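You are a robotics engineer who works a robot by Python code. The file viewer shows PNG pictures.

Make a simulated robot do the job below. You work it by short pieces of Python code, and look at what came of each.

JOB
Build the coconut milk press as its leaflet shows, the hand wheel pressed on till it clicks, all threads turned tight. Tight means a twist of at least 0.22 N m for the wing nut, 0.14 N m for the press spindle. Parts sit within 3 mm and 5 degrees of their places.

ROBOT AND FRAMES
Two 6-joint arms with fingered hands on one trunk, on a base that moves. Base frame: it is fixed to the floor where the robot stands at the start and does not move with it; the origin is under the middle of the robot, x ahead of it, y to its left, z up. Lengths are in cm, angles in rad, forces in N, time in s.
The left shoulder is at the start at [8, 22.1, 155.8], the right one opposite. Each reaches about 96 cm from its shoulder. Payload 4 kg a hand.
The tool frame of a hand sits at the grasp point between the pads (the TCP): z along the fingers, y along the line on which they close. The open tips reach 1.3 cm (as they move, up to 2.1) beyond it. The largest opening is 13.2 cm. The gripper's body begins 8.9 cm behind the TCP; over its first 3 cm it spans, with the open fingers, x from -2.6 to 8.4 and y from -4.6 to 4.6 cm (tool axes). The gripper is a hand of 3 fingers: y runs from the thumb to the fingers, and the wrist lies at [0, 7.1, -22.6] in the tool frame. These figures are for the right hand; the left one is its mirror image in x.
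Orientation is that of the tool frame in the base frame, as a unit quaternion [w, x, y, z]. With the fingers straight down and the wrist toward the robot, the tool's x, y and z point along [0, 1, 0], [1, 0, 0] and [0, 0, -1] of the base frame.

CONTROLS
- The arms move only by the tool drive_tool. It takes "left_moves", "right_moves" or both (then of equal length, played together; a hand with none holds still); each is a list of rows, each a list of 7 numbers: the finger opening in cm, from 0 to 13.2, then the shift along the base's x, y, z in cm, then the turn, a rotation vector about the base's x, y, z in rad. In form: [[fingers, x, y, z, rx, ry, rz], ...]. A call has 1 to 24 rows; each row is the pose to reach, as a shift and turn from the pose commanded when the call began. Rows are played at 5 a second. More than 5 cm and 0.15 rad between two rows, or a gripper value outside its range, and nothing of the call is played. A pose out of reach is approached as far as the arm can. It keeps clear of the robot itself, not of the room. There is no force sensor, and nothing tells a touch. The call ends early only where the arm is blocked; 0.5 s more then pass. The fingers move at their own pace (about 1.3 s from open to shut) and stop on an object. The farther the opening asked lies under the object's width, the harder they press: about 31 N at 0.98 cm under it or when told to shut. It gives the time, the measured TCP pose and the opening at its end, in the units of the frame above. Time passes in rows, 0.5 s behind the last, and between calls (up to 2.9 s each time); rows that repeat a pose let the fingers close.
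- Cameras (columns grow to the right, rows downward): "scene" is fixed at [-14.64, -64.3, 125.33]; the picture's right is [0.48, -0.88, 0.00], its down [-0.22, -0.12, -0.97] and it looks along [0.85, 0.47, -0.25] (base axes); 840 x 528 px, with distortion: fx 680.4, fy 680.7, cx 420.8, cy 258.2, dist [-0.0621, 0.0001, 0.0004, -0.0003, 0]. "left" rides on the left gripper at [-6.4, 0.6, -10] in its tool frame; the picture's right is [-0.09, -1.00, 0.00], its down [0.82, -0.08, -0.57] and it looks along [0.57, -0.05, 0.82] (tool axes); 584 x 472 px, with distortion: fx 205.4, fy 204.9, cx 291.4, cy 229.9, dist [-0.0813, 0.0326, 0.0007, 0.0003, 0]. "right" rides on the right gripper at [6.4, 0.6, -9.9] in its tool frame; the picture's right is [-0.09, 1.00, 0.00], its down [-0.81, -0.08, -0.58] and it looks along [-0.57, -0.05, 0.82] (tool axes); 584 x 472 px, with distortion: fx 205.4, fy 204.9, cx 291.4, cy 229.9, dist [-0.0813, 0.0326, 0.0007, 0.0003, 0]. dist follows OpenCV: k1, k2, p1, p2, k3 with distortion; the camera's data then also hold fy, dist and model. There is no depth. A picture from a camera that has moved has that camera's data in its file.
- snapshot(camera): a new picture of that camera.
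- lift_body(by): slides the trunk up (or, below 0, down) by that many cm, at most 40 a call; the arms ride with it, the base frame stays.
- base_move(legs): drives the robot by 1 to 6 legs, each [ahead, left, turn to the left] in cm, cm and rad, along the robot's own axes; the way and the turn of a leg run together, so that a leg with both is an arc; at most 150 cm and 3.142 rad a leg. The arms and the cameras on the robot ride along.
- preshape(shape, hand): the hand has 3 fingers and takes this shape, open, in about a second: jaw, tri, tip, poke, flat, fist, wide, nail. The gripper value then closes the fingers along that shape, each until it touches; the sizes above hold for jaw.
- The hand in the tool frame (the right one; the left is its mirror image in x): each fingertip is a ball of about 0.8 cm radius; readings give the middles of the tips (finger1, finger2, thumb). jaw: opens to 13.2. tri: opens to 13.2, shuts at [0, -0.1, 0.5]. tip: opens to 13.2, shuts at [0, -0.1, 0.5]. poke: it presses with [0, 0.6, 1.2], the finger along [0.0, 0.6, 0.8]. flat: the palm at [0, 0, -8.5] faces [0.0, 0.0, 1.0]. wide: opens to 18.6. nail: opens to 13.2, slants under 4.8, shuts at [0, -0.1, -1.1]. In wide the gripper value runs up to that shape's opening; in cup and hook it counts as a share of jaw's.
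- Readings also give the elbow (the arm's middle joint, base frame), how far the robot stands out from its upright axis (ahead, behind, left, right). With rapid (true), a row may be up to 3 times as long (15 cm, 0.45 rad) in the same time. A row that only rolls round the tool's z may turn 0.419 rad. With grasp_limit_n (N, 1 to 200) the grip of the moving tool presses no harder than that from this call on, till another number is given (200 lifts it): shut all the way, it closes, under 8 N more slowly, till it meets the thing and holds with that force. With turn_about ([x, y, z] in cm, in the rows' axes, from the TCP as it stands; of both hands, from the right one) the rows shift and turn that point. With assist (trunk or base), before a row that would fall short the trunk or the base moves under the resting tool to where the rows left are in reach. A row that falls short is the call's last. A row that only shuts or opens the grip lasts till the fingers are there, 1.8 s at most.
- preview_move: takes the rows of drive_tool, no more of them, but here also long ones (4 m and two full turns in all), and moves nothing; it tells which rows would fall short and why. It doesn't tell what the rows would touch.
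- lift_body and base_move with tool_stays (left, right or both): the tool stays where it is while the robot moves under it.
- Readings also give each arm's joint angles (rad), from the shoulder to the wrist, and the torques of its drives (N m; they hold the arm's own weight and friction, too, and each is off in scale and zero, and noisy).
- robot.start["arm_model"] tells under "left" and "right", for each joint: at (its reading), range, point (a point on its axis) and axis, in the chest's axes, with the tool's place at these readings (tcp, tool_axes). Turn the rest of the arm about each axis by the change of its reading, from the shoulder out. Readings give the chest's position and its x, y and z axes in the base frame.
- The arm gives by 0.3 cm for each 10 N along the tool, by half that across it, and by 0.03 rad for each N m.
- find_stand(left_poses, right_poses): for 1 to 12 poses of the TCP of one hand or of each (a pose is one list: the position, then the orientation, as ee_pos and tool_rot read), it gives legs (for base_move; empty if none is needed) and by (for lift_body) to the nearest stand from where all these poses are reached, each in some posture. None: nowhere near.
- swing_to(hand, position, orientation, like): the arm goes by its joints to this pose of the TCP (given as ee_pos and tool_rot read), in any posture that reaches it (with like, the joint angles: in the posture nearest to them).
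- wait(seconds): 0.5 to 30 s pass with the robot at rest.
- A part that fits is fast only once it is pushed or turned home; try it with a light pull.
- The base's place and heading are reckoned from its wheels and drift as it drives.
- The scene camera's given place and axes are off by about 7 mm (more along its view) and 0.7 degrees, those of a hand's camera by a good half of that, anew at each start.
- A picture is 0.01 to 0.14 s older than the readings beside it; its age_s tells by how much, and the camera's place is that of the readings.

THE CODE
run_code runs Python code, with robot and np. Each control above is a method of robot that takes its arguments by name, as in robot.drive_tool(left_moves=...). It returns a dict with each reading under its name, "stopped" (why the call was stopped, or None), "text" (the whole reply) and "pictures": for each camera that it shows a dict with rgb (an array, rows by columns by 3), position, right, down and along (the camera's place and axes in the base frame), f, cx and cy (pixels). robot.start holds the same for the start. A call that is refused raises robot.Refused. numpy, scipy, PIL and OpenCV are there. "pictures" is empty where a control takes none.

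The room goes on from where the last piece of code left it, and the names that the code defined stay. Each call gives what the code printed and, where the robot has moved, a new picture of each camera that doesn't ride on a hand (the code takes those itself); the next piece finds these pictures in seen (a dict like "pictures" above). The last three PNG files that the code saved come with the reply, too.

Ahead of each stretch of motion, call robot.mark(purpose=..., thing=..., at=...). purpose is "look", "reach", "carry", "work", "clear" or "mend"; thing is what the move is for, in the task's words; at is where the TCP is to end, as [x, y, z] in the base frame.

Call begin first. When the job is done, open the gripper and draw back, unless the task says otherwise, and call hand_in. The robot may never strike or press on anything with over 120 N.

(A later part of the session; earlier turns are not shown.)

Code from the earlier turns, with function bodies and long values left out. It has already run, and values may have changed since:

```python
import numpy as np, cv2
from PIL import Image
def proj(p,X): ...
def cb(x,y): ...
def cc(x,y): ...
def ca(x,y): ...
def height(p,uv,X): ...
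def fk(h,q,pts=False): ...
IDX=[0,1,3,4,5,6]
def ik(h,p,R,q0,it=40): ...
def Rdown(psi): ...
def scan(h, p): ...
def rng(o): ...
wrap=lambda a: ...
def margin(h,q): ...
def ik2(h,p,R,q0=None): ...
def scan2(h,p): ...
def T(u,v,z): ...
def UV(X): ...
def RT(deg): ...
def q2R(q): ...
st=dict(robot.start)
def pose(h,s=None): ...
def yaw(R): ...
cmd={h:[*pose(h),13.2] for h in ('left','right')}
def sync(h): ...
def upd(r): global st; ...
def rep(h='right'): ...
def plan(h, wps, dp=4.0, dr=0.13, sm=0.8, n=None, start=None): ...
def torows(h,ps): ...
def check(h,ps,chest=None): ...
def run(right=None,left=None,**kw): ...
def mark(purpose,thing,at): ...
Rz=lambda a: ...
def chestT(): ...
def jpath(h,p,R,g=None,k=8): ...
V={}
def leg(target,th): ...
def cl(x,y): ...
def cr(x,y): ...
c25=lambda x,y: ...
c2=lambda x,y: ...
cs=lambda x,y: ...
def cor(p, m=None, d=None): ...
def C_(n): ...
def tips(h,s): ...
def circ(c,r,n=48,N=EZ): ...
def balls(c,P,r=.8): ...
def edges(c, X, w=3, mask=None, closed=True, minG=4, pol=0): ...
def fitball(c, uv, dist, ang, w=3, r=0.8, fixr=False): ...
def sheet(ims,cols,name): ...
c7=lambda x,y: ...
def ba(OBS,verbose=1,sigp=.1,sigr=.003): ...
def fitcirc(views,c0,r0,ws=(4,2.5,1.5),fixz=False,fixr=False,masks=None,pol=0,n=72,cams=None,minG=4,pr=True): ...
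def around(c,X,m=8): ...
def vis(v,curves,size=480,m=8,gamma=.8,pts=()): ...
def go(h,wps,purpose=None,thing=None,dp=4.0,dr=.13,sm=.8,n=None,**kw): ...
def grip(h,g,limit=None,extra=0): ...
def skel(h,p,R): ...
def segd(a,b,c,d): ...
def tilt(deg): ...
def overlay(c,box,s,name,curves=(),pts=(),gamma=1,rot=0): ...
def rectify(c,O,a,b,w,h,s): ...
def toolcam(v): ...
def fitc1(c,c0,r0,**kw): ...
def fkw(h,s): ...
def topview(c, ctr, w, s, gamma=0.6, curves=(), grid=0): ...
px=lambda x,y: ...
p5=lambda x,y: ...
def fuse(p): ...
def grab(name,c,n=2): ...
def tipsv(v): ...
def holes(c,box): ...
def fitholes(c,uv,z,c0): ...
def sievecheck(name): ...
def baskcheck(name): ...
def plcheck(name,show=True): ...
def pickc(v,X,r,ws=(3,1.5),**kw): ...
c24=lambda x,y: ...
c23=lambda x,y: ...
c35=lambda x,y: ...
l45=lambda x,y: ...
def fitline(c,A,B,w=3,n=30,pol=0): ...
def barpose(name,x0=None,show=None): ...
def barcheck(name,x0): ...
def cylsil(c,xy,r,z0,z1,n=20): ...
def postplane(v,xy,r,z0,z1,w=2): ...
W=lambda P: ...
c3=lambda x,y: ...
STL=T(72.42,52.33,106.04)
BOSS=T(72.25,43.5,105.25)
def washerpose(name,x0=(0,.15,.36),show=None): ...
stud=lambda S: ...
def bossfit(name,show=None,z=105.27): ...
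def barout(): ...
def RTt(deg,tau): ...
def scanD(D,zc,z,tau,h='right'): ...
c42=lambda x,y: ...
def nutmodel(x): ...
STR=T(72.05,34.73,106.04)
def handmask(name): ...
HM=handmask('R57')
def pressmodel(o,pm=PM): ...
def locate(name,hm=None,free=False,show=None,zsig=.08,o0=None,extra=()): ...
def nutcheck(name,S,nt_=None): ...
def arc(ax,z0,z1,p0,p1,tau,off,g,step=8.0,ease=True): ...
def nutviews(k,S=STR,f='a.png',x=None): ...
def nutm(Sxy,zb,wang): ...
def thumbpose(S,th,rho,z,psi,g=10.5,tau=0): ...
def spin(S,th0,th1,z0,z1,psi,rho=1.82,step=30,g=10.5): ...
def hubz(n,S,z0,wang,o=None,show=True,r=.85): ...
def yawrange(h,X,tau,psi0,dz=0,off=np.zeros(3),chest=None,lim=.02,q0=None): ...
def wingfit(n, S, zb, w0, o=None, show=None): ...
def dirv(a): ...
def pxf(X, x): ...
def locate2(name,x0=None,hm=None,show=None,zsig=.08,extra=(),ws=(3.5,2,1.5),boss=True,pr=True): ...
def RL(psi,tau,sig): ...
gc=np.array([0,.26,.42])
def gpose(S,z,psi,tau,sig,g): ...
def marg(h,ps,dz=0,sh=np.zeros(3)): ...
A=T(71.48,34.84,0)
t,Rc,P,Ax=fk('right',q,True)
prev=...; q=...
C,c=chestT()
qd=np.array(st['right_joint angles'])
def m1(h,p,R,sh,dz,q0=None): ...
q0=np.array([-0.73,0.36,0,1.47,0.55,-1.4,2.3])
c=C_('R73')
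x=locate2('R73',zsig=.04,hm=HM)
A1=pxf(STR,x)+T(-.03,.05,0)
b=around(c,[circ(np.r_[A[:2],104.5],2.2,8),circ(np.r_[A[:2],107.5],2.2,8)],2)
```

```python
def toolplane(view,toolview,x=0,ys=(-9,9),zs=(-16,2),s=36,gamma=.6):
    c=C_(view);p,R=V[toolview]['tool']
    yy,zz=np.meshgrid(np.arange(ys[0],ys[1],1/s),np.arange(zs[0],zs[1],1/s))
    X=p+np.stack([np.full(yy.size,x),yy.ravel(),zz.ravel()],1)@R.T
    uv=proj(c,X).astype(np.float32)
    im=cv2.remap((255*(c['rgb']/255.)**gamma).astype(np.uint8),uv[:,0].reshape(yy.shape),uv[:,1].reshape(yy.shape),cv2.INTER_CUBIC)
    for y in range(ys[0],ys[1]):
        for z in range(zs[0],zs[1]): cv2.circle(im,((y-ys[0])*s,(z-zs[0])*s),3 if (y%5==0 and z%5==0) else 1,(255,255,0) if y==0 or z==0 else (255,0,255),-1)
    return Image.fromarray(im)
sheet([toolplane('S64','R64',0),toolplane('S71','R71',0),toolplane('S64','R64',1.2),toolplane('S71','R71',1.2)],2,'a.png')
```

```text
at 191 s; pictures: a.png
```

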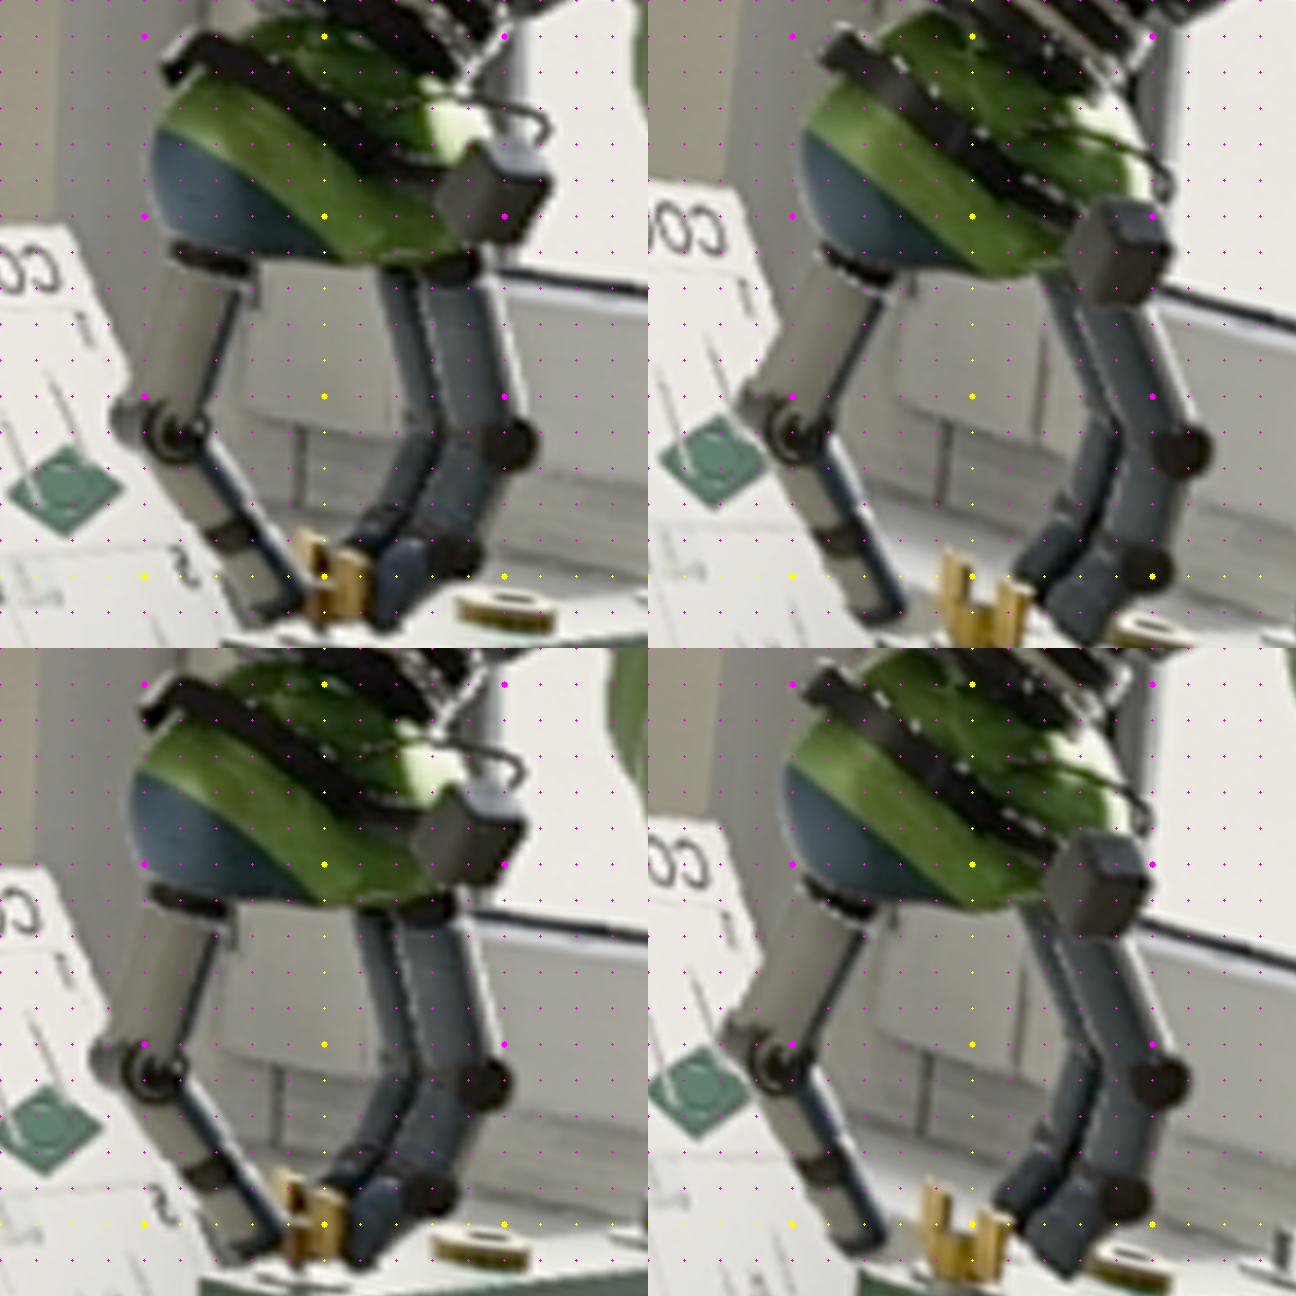

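```python
PX=np.r_[T(-.35,.04,0),np.radians(-1.51)];A=pxf(STR,PX)+T(-.03,.05,0);print(UV(A))
NUT1=T(73.41,8.23,87.58)
def tp(S,z,psi,tau,sig,g,pt):
    R=RL(psi,tau,sig);return (np.r_[S[:2],z]-R@np.array(pt),R,g)
p0,R0,_=cmd['right']
HR=tp(NUT1+T(-1.3,0,0),92.6,9,6,0,2.4,gc)
best=None
for mid in ((70,21,103),(72,21,102),(74,21,102),(72,20,100)):
  for tau,sig in ((14,-9),(18,-12),(20,-6)):
    w=[(p0+[0,0,.35],R0,3.0),(p0+T(0,-1,3.3),R0,3.0,2.5),(T(*mid),RL(58,tau,sig),2.6),(T(72,10.5,96),RL(22,10,-2),2.4),HR]
    ps=plan('right',w,dp=4,dr=.135,sm=.7);m=check('right',ps)[0];print(mid,tau,sig,len(ps),m.min(),m)
HL=tp(A,108.6,260,0,0,4.8,(-.6,0,.45))
pl=plan('left',[(HL[0]+T(-4,1,1.2),RL(262,4,0),6),HL],dp=4,dr=.13,sm=.7);print(len(pl),check('left',pl)[0])
for z in (106,108.6): print(check('left',[tp(A,z,p_,0,0,4.8,(-.6,0,.45)) for p_ in (266,262,258,250,240,230)]))
```

```text
[ 71.44  34.83 106.04]
(70, 21, 103) 14 -9 14 -0.12338685156101192 [-0.   -0.04 -0.08 -0.1  -0.12 -0.12 -0.12 -0.12 -0.12 -0.11 -0.1  -0.08 -0.06 -0.05]
(70, 21, 103) 18 -12 15 -0.0935028042762438 [ 0.   -0.04 -0.07 -0.08 -0.08 -0.08 -0.07 -0.07 -0.08 -0.09 -0.09 -0.09 -0.08 -0.06 -0.05]
(70, 21, 103) 20 -6 15 -0.09453876226055646 [ 0.   -0.04 -0.07 -0.08 -0.09 -0.08 -0.07 -0.07 -0.08 -0.09 -0.09 -0.09 -0.08 -0.06 -0.05]
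(72, 21, 102) 14 -9 14 -0.09564845765008467 [-0.   -0.04 -0.07 -0.08 -0.08 -0.08 -0.08 -0.09 -0.09 -0.1  -0.09 -0.08 -0.06 -0.05]
(72, 21, 102) 18 -12 15 -0.08475963536696707 [ 0.   -0.04 -0.06 -0.06 -0.06 -0.04 -0.03 -0.03 -0.05 -0.07 -0.08 -0.08 -0.08 -0.06 -0.05]
(72, 21, 102) 20 -6 15 -0.08521326029171927 [ 0.   -0.03 -0.06 -0.07 -0.06 -0.04 -0.03 -0.03 -0.05 -0.07 -0.08 -0.09 -0.08 -0.06 -0.05]
(74, 21, 102) 14 -9 14 -0.0885232850669615 [-0.   -0.04 -0.06 -0.07 -0.07 -0.06 -0.06 -0.07 -0.08 -0.09 -0.09 -0.08 -0.06 -0.05]
(74, 21, 102) 18 -12 15 -0.08247528529799286 [ 0.   -0.04 -0.06 -0.05 -0.04 -0.02 -0.01 -0.01 -0.03 -0.06 -0.07 -0.08 -0.08 -0.06 -0.05]
(74, 21, 102) 20 -6 15 -0.08295734806315025 [ 0.   -0.03 -0.06 -0.06 -0.04 -0.03 -0.01 -0.01 -0.04 -0.06 -0.07 -0.08 -0.08 -0.06 -0.05]
(72, 20, 100) 14 -9 14 -0.08392617650804768 [-0.   -0.04 -0.06 -0.06 -0.05 -0.04 -0.03 -0.04 -0.06 -0.08 -0.08 -0.08 -0.06 -0.05]
(72, 20, 100) 18 -12 15 -0.07877145238493055 [ 0.   -0.03 -0.05 -0.05 -0.03 -0.    0.02  0.02 -0.01 -0.04 -0.06 -0.08 -0.08 -0.06 -0.05]
(72, 20, 100) 20 -6 15 -0.07930571402378517 [ 0.   -0.03 -0.06 -0.05 -0.03 -0.01  0.02  0.01 -0.01 -0.04 -0.06 -0.08 -0.08 -0.06 -0.05]
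8 [ 0.11  0.16  0.11  0.03 -0.03 -0.05 -0.02  0.01]
(array([0.  , 0.04, 0.08, 0.16, 0.26, 0.36]), array([-0.4 ,  0.13,  0.  ,  1.77, -0.67, -1.65, -2.  ]))
(array([-0.05, -0.01,  0.03,  0.11,  0.2 ,  0.3 ]), array([-0.4 ,  0.15,  0.  ,  1.83, -0.67, -1.71, -2.05]))
at 191 s; pictures: none, as the robot has not moved
```

```python
SPN=T(79.74,7.23,93.7)
print('right at spindle',yawrange('right',SPN+[0,0,.4],0,130),yawrange('right',SPN+[0,0,5],0,130))
for dz in (0,-4,-6,-8,-10,-12):
    print(dz,'left at nut1',yawrange('left',NUT1+[0,0,.3],3,190,dz),'left stud',yawrange('left',np.r_[STL[:2],106.5],3,240,dz),'right stud',yawrange('left',np.r_[A[:2],106.5],0,240,dz),'boss(R)',yawrange('right',np.r_[BOSS[:2],107],0,170,dz),yawrange('right',np.r_[BOSS[:2],114],0,170,dz))
HR=tp(SPN,97.6,130,0,0,4.4,(0,.2,.45))
w=[(p0+[0,0,.3],RL(95,10,-9),3.0),(p0+T(0,-.6,3.0),RL(106,9,-8),3.4,2.5),(T(74,22,105),RL(122,4,-3),4.0),(HR[0]+T(-.5,1.5,2),HR[1],4.4),HR]
ps=plan('right',w,dp=4,dr=.135,sm=.7);print(len(ps),check('right',ps)[0])
HL=tp(A,108.4,256,0,0,4.8,(-.6,0,.45))
pl=plan('left',[(HL[0]+T(-5,2,1.3),RL(254,3,0),6),HL],dp=3.6,dr=.11,sm=.7);print(len(pl),check('left',pl)[0])
n=len(ps)+1;pl2=[tuple(cmd['left'])]*(n-len(pl))+pl;ps2=ps+[ps[-1]]
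def segd(a,b,c,d):
    s=np.linspace(0,1,12);P=a+np.outer(s,b-a);Q=c+np.outer(s,d-c);return np.linalg.norm(P[:,None]-Q[None],axis=2).min()
def armgap(pr,pl):
    a=skel('right',*pr[:2]);b=skel('left',*pl[:2]);S=[('elbow','fore'),('fore','wrist'),('wrist','palm'),('palm','tcp'),('palm','cam')]
    return min((segd(a[i],a[j],b[k],b[l]),i+j,k+l) for i,j in S for k,l in S)
for a,b in zip(ps2,pl2): print(UV(a[0]),UV(b[0]),armgap(a,b))
```

```text
right at spindle [-167, 178] [55, 178]
0 left at nut1 None left stud [198, 285] right stud [174, 261] boss(R) [86, 215] [116, 215]
-4 left at nut1 [148, 220] left stud [198, 276] right stud [177, 255] boss(R) [107, 215] [125, 212]
-6 left at nut1 [148, 232] left stud [198, 273] right stud [177, 249] boss(R) [113, 215] [131, 212]
-8 left at nut1 [148, 247] left stud [201, 267] right stud [177, 246] boss(R) [119, 215] [134, 212]
-10 left at nut1 [148, 262] left stud [201, 264] right stud [177, 243] boss(R) [125, 212] [137, 212]
-12 left at nut1 [148, 277] left stud [201, 258] right stud None boss(R) [128, 212] [140, 212]
11 [0.02 0.04 0.08 0.15 0.23 0.31 0.39 0.48 0.57 0.66 0.7 ]
9 [0.1  0.15 0.17 0.1  0.06 0.03 0.02 0.04 0.05]
[ 71.43  34.4  106.81] [ 51.5  48.  110.5] (np.float64(20.286796124171563), 'palmcam', 'palmtcp')
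[ 71.49  33.87 108.  ] [ 51.5  48.  110.5] (np.float64(21.128885470201272), 'forewrist', 'forewrist')
[ 71.88  31.84 108.28] [ 51.5  48.  110.5] (np.float64(22.257708761031058), 'forewrist', 'forewrist')
[ 72.62  28.4  107.24] [ 52.56  47.23 110.48] (np.float64(22.934294498596067), 'forewrist', 'forewrist')
[ 73.44  24.72 105.95] [ 54.84  45.57 110.42] (np.float64(22.389030856100412), 'forewrist', 'forewrist')
[ 74.4   21.27 104.72] [ 57.44  43.67 110.37] (np.float64(21.595458298996068), 'forewrist', 'forewrist')
[ 75.71  17.73 103.43] [ 60.19  41.66 110.3 ] (np.float64(21.11525929655628), 'forewrist', 'forewrist')
[ 77.11  14.22 102.13] [ 62.8   39.76 110.25] (np.float64(21.128911918840696), 'forewrist', 'wristpalm')
[ 78.48  10.78 100.74] [ 65.58  37.81 110.12] (np.float64(21.263362253607774), 'forewrist', 'wristpalm')
[79.46  8.22 99.18] [ 68.33  36.26 109.74] (np.float64(21.26489174344213), 'forewrist', 'wristpalm')
[79.87  7.08 98.05] [ 70.84  35.16 109.16] (np.float64(20.420633080787855), 'forewrist', 'wristpalm')
[79.87  7.08 98.05] [ 72.02  34.68 108.85] (np.float64(19.36421911806444), 'forewrist', 'wristpalm')
at 191 s; pictures: none, as the robot has not moved
```

```python
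ps[0]=(ps[0][0]-[0,0,.15],ps[0][1],3.0)
first=[(p0+[0,0,.05],RL(94,10,-9),2.6)]
mark('reach','wing nut',HL[0]);run(right=first+ps2,left=[tuple(cmd['left'])]+pl2);rep();rep('left')
for n,c in (('R74','right'),('S74','scene'),('L74','left')): grab(n,c,3)
x=locate2('L74',zsig=.04,show='b.png');print(st['left_fingertips'],st['left_joint torques'])
A1=pxf(STR,x)+T(-.03,.05,0)
c=C_('L74');b=around(c,[circ(np.r_[A[:2],104.5],3,8),circ(np.r_[A[:2],107.5],3,8)],2)
c2=C_('S74');b2=around(c2,[circ(np.r_[A[:2],104.5],3,8),circ(np.r_[A[:2],108.5],3,8)],2)
sheet([overlay(c,b,690/max(b[2]-b[0],b[3]-b[1]),None,nutmodel(nutm(A1,104.8+x[2],20)),gamma=.6),overlay(c2,b2,690/max(b2[2]-b2[0],b2[3]-b2[1]),None,nutmodel(nutm(A,104.8,20)),gamma=.6),overlay(C_('R74'),(170,100,410,340),2.87,None,[circ(SPN+[0,0,.6],1.4,40),circ(SPN+[0,0,2.13],.5,20)],gamma=.7)],2,'a.png')
```

```text
right t 195.4 uvz [79.96  7.21 97.79] yaw 129.9 err [ 0.09  0.13 -0.26] roterr(deg) [ 0.16 -0.04 -0.1 ] open 4.32 q [-0.24  0.26  0.    1.35 -0.64 -1.32 -1.96]
left t 195.4 uvz [ 72.15  34.56 108.75] yaw -103.9 err [ 0.13 -0.13 -0.1 ] roterr(deg) [-0.23  0.11  0.09] open 4.83 q [-0.4   0.21  0.    1.74 -0.75 -1.96 -1.7 ]
L74 press [-0.36  0.2  -0.09] yaw -1.47 med 0.20 [81, 86, 14, 6, 40] R [ 71.47  34.93 105.95] B [ 71.89  43.7  105.16] L [ 72.29  52.52 105.95]
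[[-1.24, 3.11, 0.51], [1.16, 3.07, 0.54], [0.03, -3.28, 0.41]] [0.03, 8.82, -0.16, 6.66, -0.55, -0.09, 0.48]
at 195 s; pictures: scene, b.png, a.png
```

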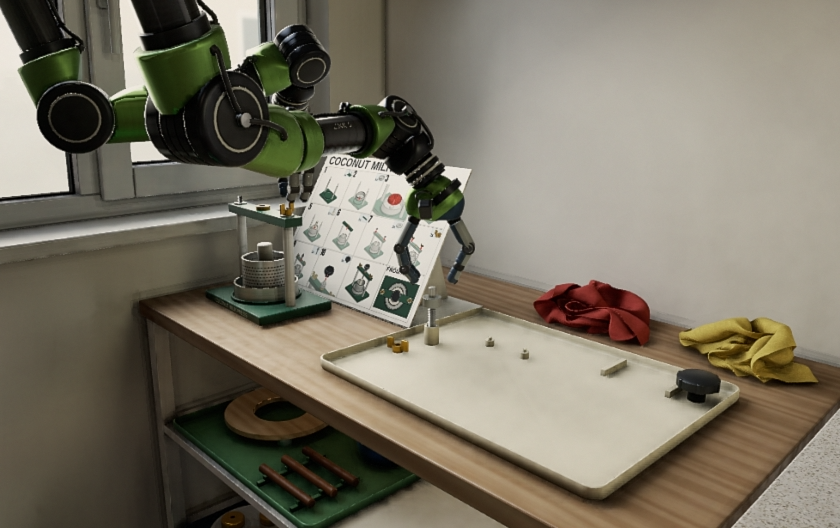

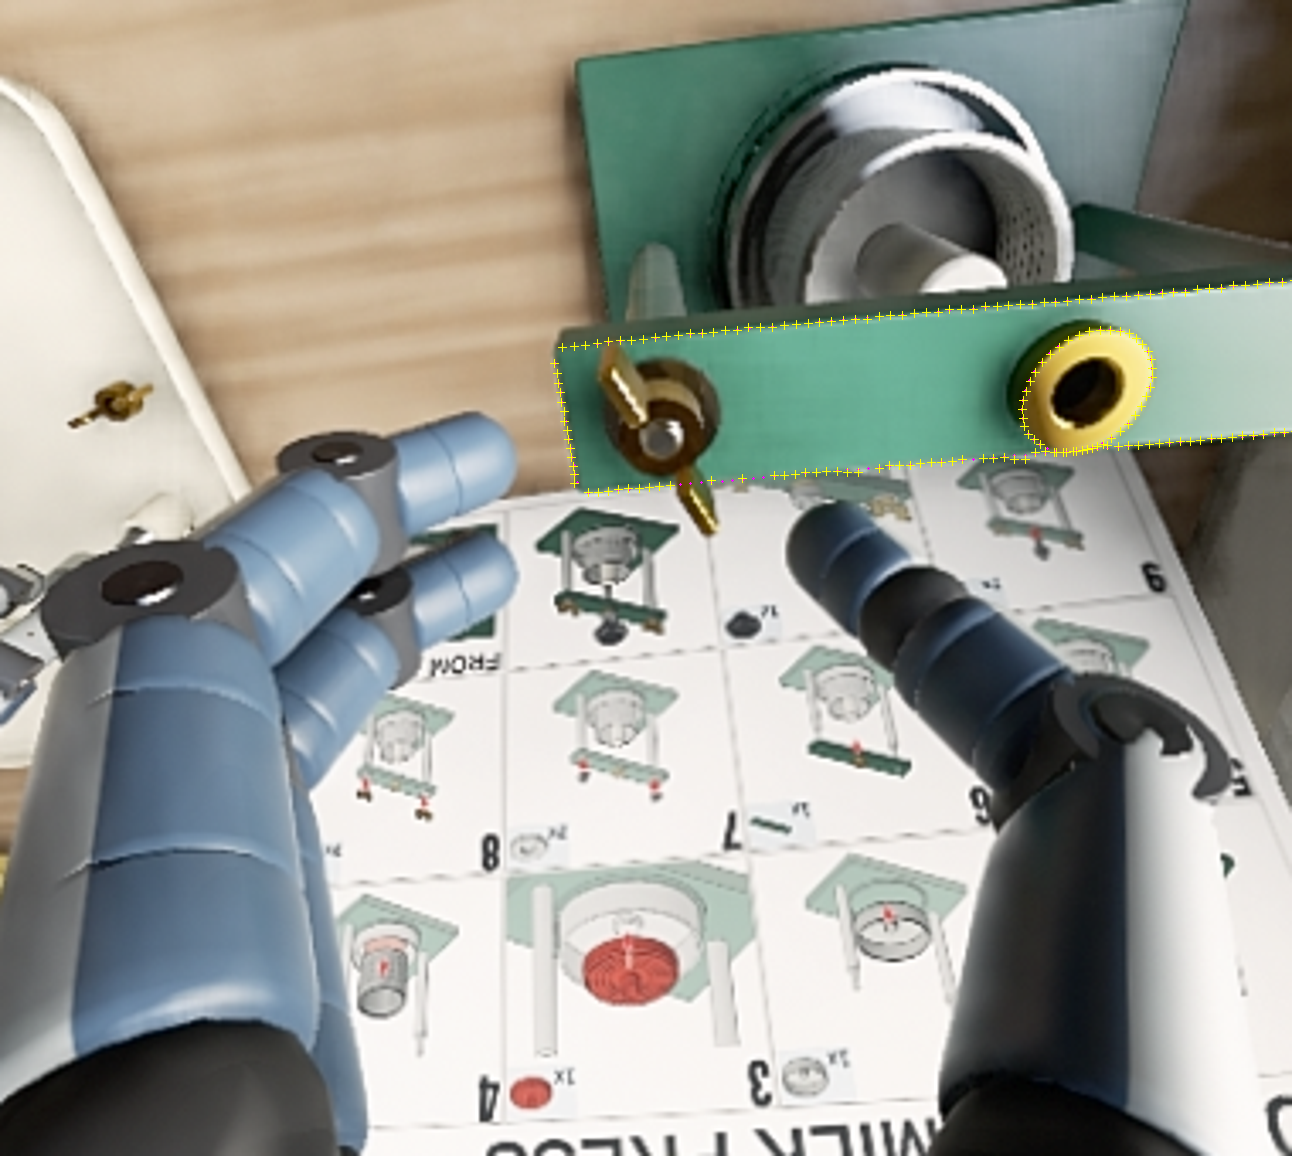

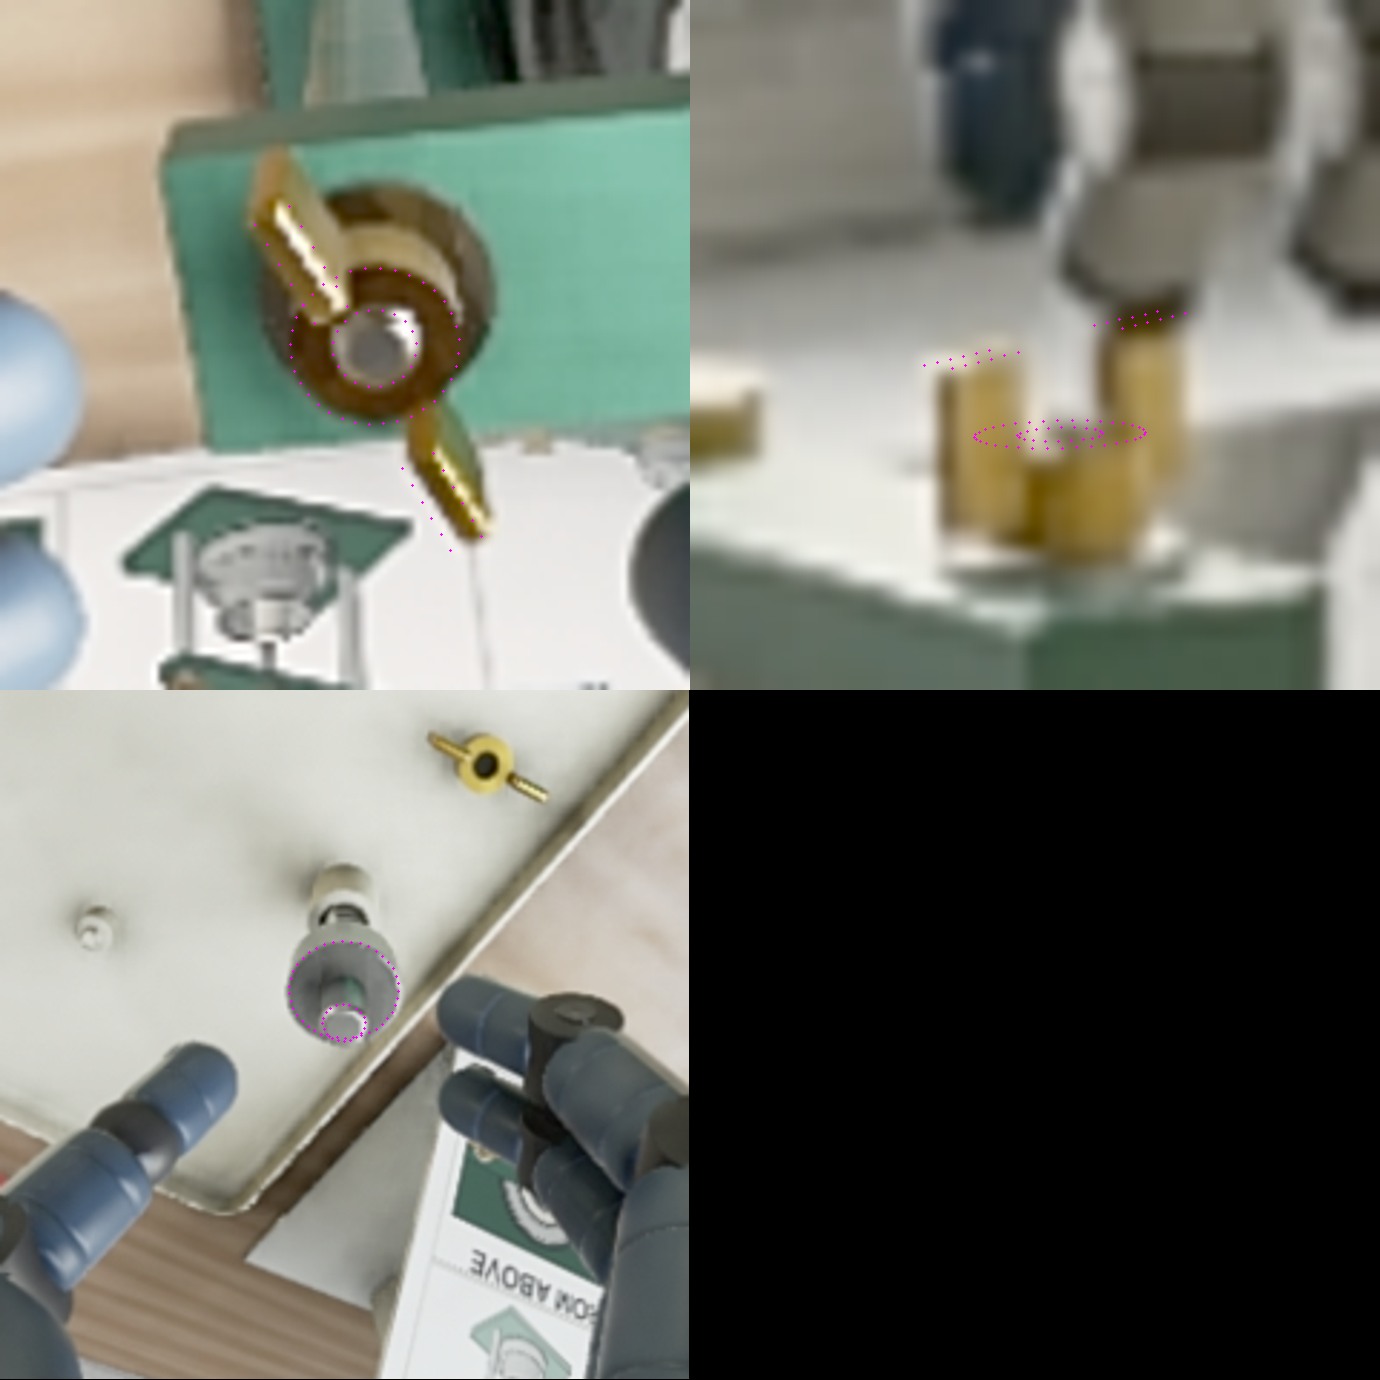

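```python
AL=T(71.38,35.04,0);PTL=(-.6,0.05,.45)
SPc=T(79.70,7.17,0);PTS=(0,.2,.45)
pl=[tp(AL,z,257,0,0,g,PTL) for z,g in ((107.8,4.2),(106.8,3.6),(106.2,3.2),(106.05,3.0))]
pr=[tp(SPc,z,130,0,0,g,PTS) for z,g in ((96.7,4.4),(95.2,4.2),(94.1,3.8),(93.8,3.5))]
print(check('left',pl)[0],check('right',pr)[0])
mark('reach','wing nut',pl[-1][0]);run(right=pr,left=pl);rep();rep('left');print(st['left_joint torques'])
for n,c in (('R75','right'),('S75','scene'),('L75','left')): grab(n,c,2)
print([UV(t) for t in tipsv('L75')],[UV(t) for t in tipsv('R75')])
x=locate2('L75',zsig=.04);A1=pxf(STR,x)+T(-.03,.07,0)
def four(k,A1,zn,w,extra=None):
    ims=[]
    for v,cv,X in (('L',nutmodel(nutm(A1,zn,w)),A1),('S',nutmodel(nutm(A,104.8,w)),A)):
        c=C_(v+str(k));b=around(c,[circ(np.r_[X[:2],104.5],3,8),circ(np.r_[X[:2],107.5],3,8)],2);ims.append(overlay(c,b,690/max(b[2]-b[0],b[3]-b[1]),None,cv,gamma=.6))
    if extra: ims+=extra
    sheet(ims,2,'a.png')
def spv(k):
    o=[]
    for v in 'RS':
        c=C_(v+str(k));b=around(c,[circ(SPN-[0,0,2],3.2,8),circ(SPN+[0,0,2.5],3.2,8)],2);o.append(overlay(c,b,690/max(b[2]-b[0],b[3]-b[1]),None,[circ(SPN+[0,0,.6],1.4,40),circ(SPN-[0,0,.6],1.4,40),circ(SPN+[0,0,2.13],.5,20)],gamma=.7))
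    return o
four(75,A1,104.8+x[2],22,spv(75))
```

```text
[0.05 0.07 0.08 0.09] [0.72 0.75 0.78 0.79]
right t 196.8 uvz [80.    7.12 94.3 ] yaw 129.9 err [0.17 0.1  0.05] roterr(deg) [ 0.16 -0.04 -0.1 ] open 3.41 q [-0.24  0.27  0.    1.23 -0.66 -1.23 -1.89]
left t 196.8 uvz [ 72.06  34.91 106.34] yaw -103.0 err [ 0.08 -0.05 -0.16] roterr(deg) [-0.12  0.11  0.04] open 2.98 q [-0.39  0.2   0.    1.69 -0.74 -1.92 -1.65]
[-0.57, 8.71, -0.11, 6.66, -0.51, -0.1, 0.53]
[array([ 70.44,  33.11, 106.01]), array([ 72.83,  32.47, 105.99]), array([ 72.68,  37.22, 106.  ])] [array([77.59,  8.24, 93.86]), array([79.33,  9.7 , 93.82]), array([81.61,  5.15, 94.04])]
L75 press [-0.31  0.2  -0.1 ] yaw -1.48 med 0.20 [74, 77, 9, 0, 39] R [ 71.51  34.94 105.94] B [ 71.94  43.7  105.15] L [ 72.34  52.53 105.94]
at 197 s; pictures: scene, a.png
```

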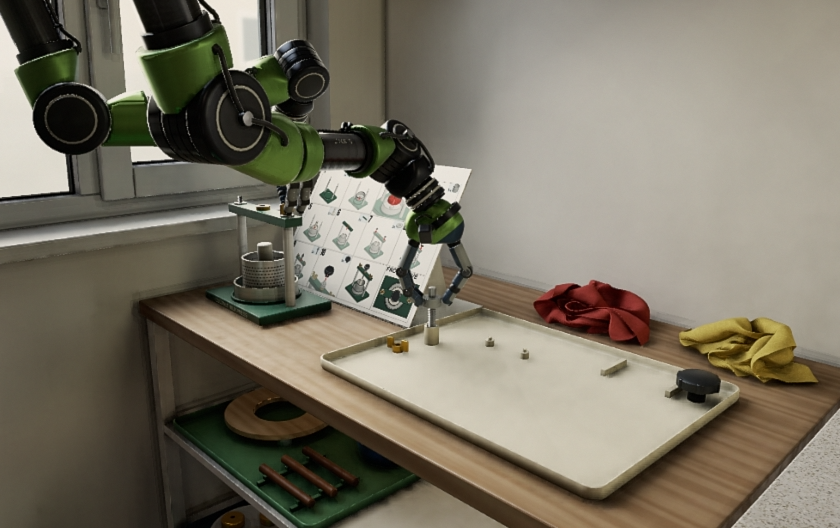

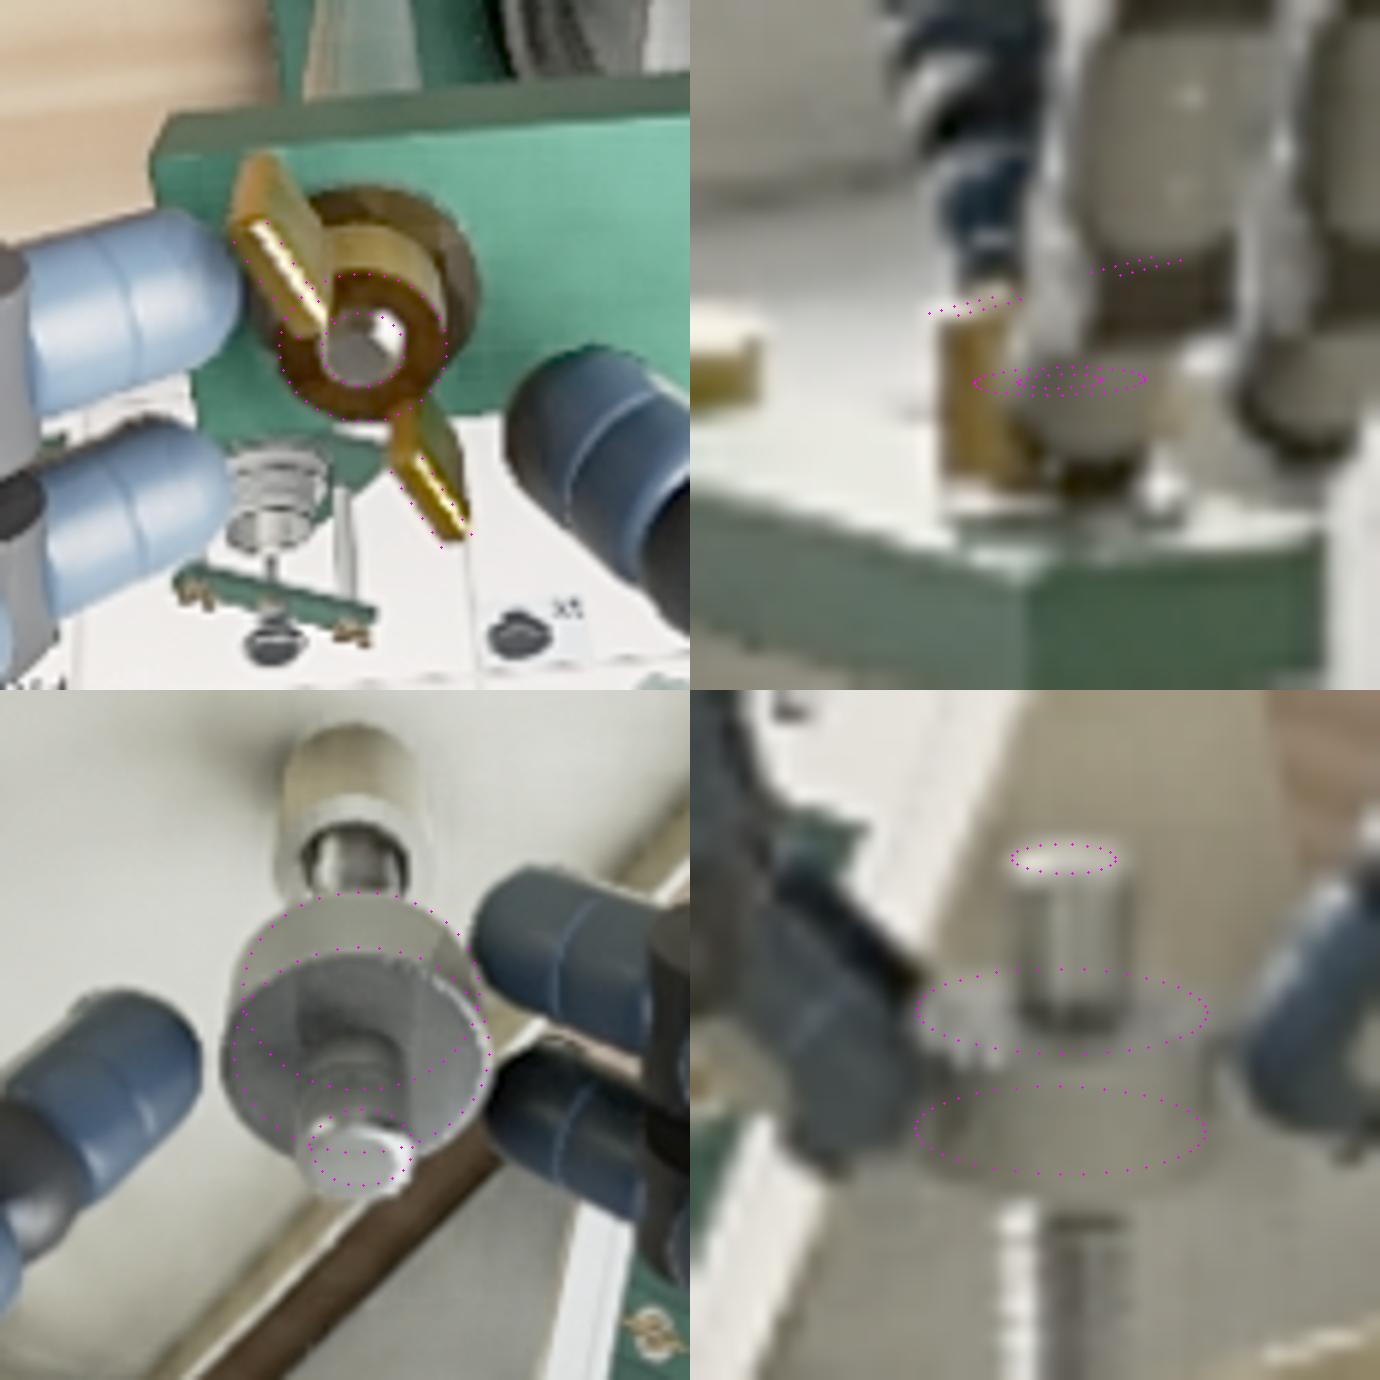

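```python
PTL=(-.6,-.08,.45)
pl=[tp(AL,106.05,257,0,0,g,PTL) for g in (2.3,0,0,0)]
pr=[tp(SPc+T(-.06,0,0),93.42,130,0,0,g,PTS) for g in (3.2,3.0,0,0)]+[tp(SPc+T(-.06,0,0),93.42,130,0,0,0,PTS)]
mark('reach','wing nut',pl[-1][0]);run(right=pr,left=pl,grasp_limit_n=18);rep();rep('left');print(st['left_joint torques'],st['left_fingertips'],st['right_fingertips'])
for n,c in (('R76','right'),('S76','scene'),('L76','left')): grab(n,c,2)
x=locate2('L76',zsig=.04);A1=pxf(STR,x)+T(-.03,.07,0)
four(76,A1,104.8+x[2],22,spv(76))
```

```text
right t 199.8 uvz [79.8   7.18 93.95] yaw 129.9 err [0.03 0.16 0.08] roterr(deg) [ 0.16 -0.04 -0.1 ] open 2.02 q [-0.24  0.27  0.    1.22 -0.66 -1.22 -1.88]
left t 199.8 uvz [ 71.99  34.98 106.27] yaw -102.5 err [ 0.05  0.15 -0.23] roterr(deg) [-0.12  0.22  0.51] open 0.96 q [-0.4   0.2   0.    1.69 -0.74 -1.93 -1.64]
[-2.94, 9.53, -0.31, 7.82, 0.28, 0.13, 0.51] [[-1.22, 1.5, 0.45], [1.23, -0.03, 0.1], [-0.02, -1.19, 0.26]] [[1.18, 1.73, 0.54], [-1.22, 1.86, 0.62], [0.01, -1.91, 0.39]]
L76 press [-0.32  0.19 -0.12] yaw -1.39 med 0.20 [74, 78, 8, 0, 39] R [ 71.52  34.93 105.92] B [ 71.93  43.69 105.13] L [ 72.31  52.51 105.92]
at 200 s; pictures: scene, a.png
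```

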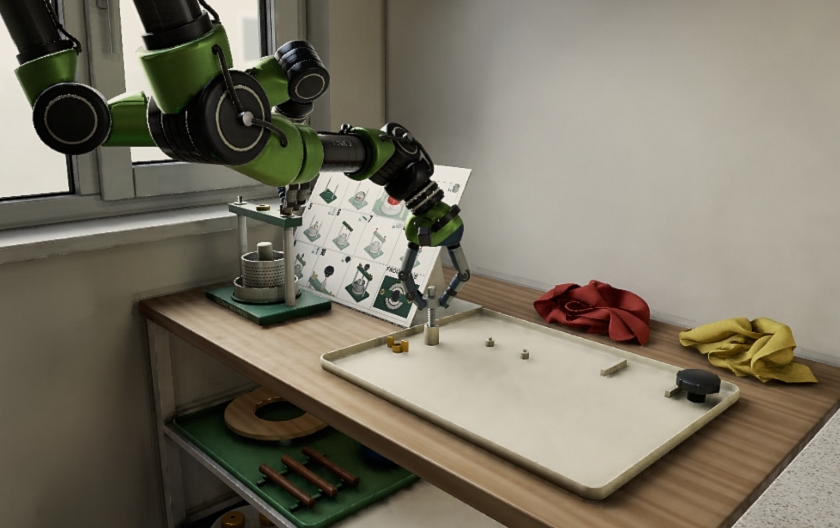

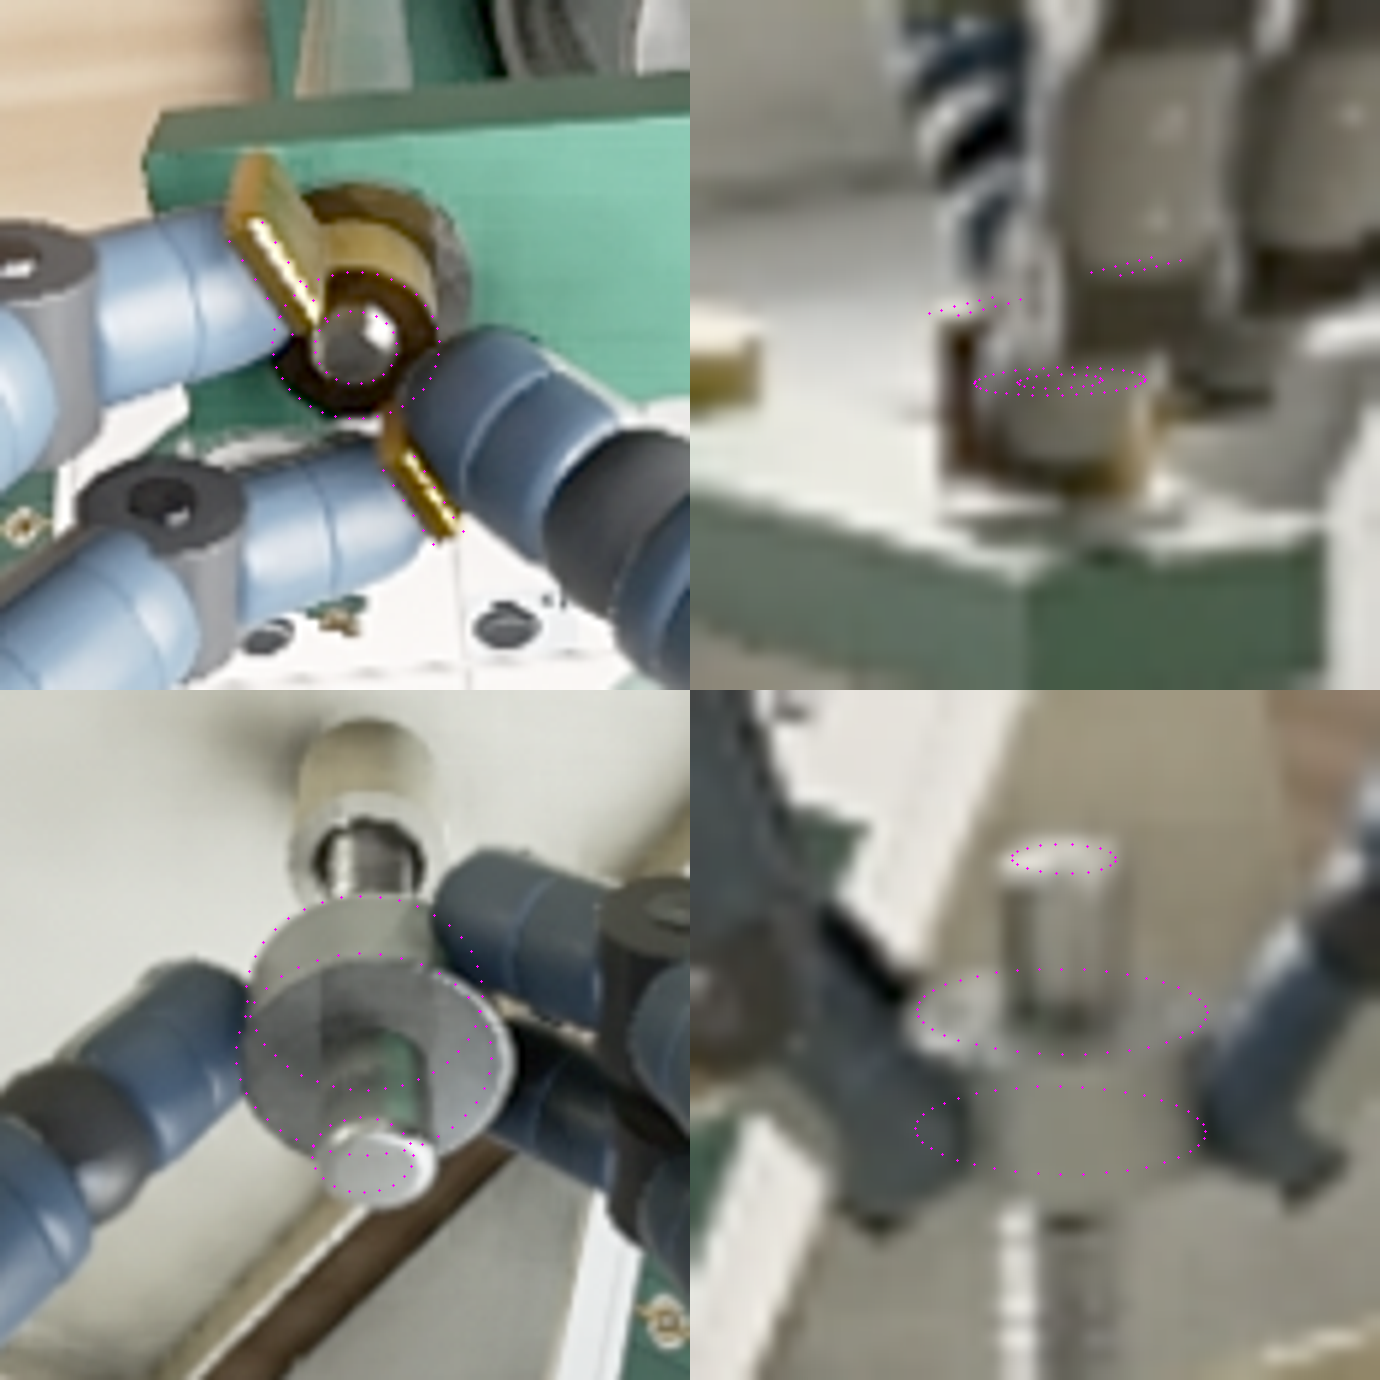

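```python
pl=[tp(AL,106.05,p_,0,0,0,PTL) for p_ in (254,250,247,245)]
mark('work','wing nut',pl[-1][0]);run(left=pl);rep('left');print(st['left_joint torques'],st['left_fingertips'])
for n,c in (('S77','scene'),('L77','left')): grab(n,c,3)
x=locate2('L77',zsig=.04);A1=pxf(STR,x)+T(-.03,.07,0)
four(77,A1,104.8+x[2],22)
def wrench(h,s1,s0,fr=None):
    q=np.array(s1[h+'_joint angles']);t,Rc,P,Ax=fk(h,q,True);C=np.array(s1['chest axes']).T
    J=np.array([np.r_[UV(C@np.cross(Ax[i],t-P[i]))/100,UV(C@Ax[i])] for i in IDX])
    d=(np.array(s1[h+'_joint torques'])-np.array(s0[h+'_joint torques']))[IDX]
    sg=np.array([.8,1.2,.9,.2,.2,.08]);pri=np.array([50,50,50,.1,.1,5])
    H_=(J.T/sg**2)@J+np.diag(1/pri**2);w=np.linalg.solve(H_,(J.T/sg**2)@d)
    print('F',w[:3],'M',w[3:],'sd Mz %.2f'%np.sqrt(np.linalg.inv(H_)[5,5]));return w
wrench('left',V['L76']['st'],V['L75']['st']);wrench('left',V['L77']['st'],V['L75']['st'])
wrench('right',V['R73']['st'],V['R71']['st']);wrench('right',V['R70']['st'],V['R65']['st']);wrench('right',V['R69']['st'],V['R65']['st']);wrench('right',V['R67']['st'],V['R65']['st'])
```

```text
left t 201.1 uvz [ 71.91  34.83 106.29] yaw -114.2 err [ 0.02  0.11 -0.21] roterr(deg) [-0.12 -0.11  0.8 ] open 0.95 q [-0.4   0.16  0.    1.74 -0.72 -1.81 -1.79]
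[-2.43, 8.09, -0.17, 7.6, 0.36, 0.27, 0.27] [[-1.2, 1.64, 0.53], [1.15, -0.16, 0.11], [-0.02, -1.27, 0.25]]
L77 press [-0.29  0.26 -0.18] yaw -1.46 med 0.13 [69, 71, 5, 0, 40] R [ 71.54  35.   105.86] B [ 71.96  43.76 105.07] L [ 72.36  52.58 105.86]
F [-0.14 -4.4   1.61] M [ 0.01 -0.01 -0.14] sd Mz 0.12
F [-0.45 -3.27 -0.02] M [-0.01 -0.01 -0.46] sd Mz 0.11
F [ 1.74  2.86 -4.76] M [ 0.02  0.03 -0.42] sd Mz 0.12
F [-5.68  8.24 -1.14] M [-0.    0.01  0.23] sd Mz 0.11
F [-7.8  24.37  1.52] M [-0.01  0.01  1.17] sd Mz 0.11
F [ 3.31 -0.46  1.55] M [0.   0.02 0.09] sd Mz 0.11
at 201 s; pictures: scene, a.png
```

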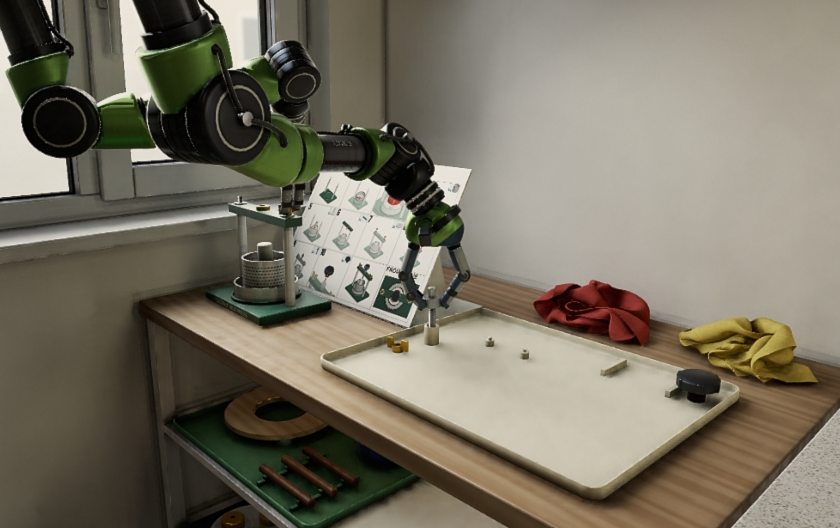

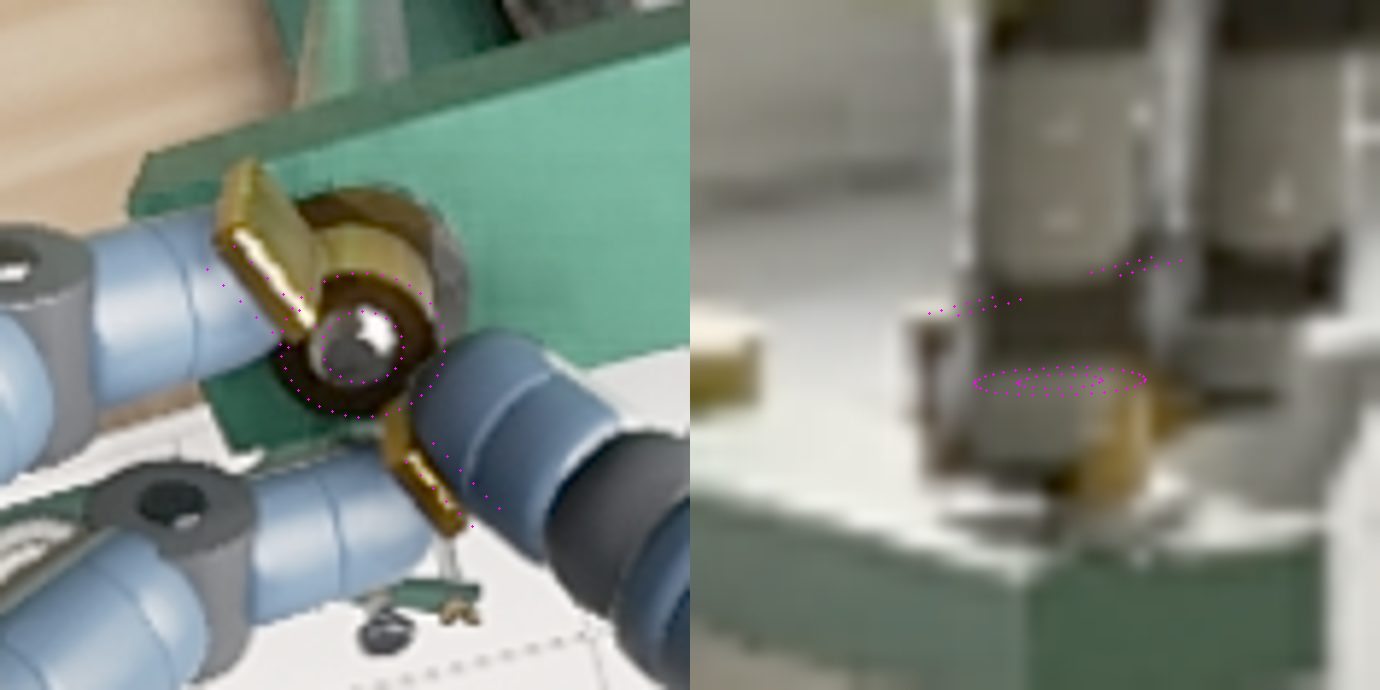

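```python
pl=[tp(AL,106.05,p_,0,0,0,PTL) for p_ in (242,238.5,236)]
mark('work','wing nut',pl[-1][0]);run(left=pl);rep('left');print(st['left_joint torques'],st['left_fingertips'])
for n,c in (('S78','scene'),('L78','left')): grab(n,c,3)
x=locate2('L78',zsig=.04);A1=pxf(STR,x)+T(-.03,.03,0)
four(78,A1,104.8+x[2],10)
wrench('left',V['L78']['st'],V['L75']['st']);wrench('left',V['L78']['st'],V['L77']['st'])
```

```text
left t 202.2 uvz [ 72.07  34.73 106.27] yaw -122.8 err [ 0.24  0.09 -0.23] roterr(deg) [0.02 0.11 1.18] open 0.95 q [-0.4   0.13  0.    1.77 -0.7  -1.72 -1.91]
[-1.91, 7.87, -0.21, 8.09, 0.15, 0.1, 0.11] [[-1.2, 1.64, 0.53], [1.15, -0.16, 0.11], [-0.02, -1.27, 0.25]]
L78 press [-0.17  0.26 -0.22] yaw -1.48 med 0.14 [63, 67, 9, 0, 39] R [ 71.65  34.99 105.82] B [ 72.08  43.76 105.03] L [ 72.48  52.58 105.82]
F [-1.51 -2.09  1.53] M [-0.01 -0.01 -0.55] sd Mz 0.11
F [-0.88  1.1   1.33] M [-0.01  0.   -0.05] sd Mz 0.11
at 202 s; pictures: scene, a.png
```

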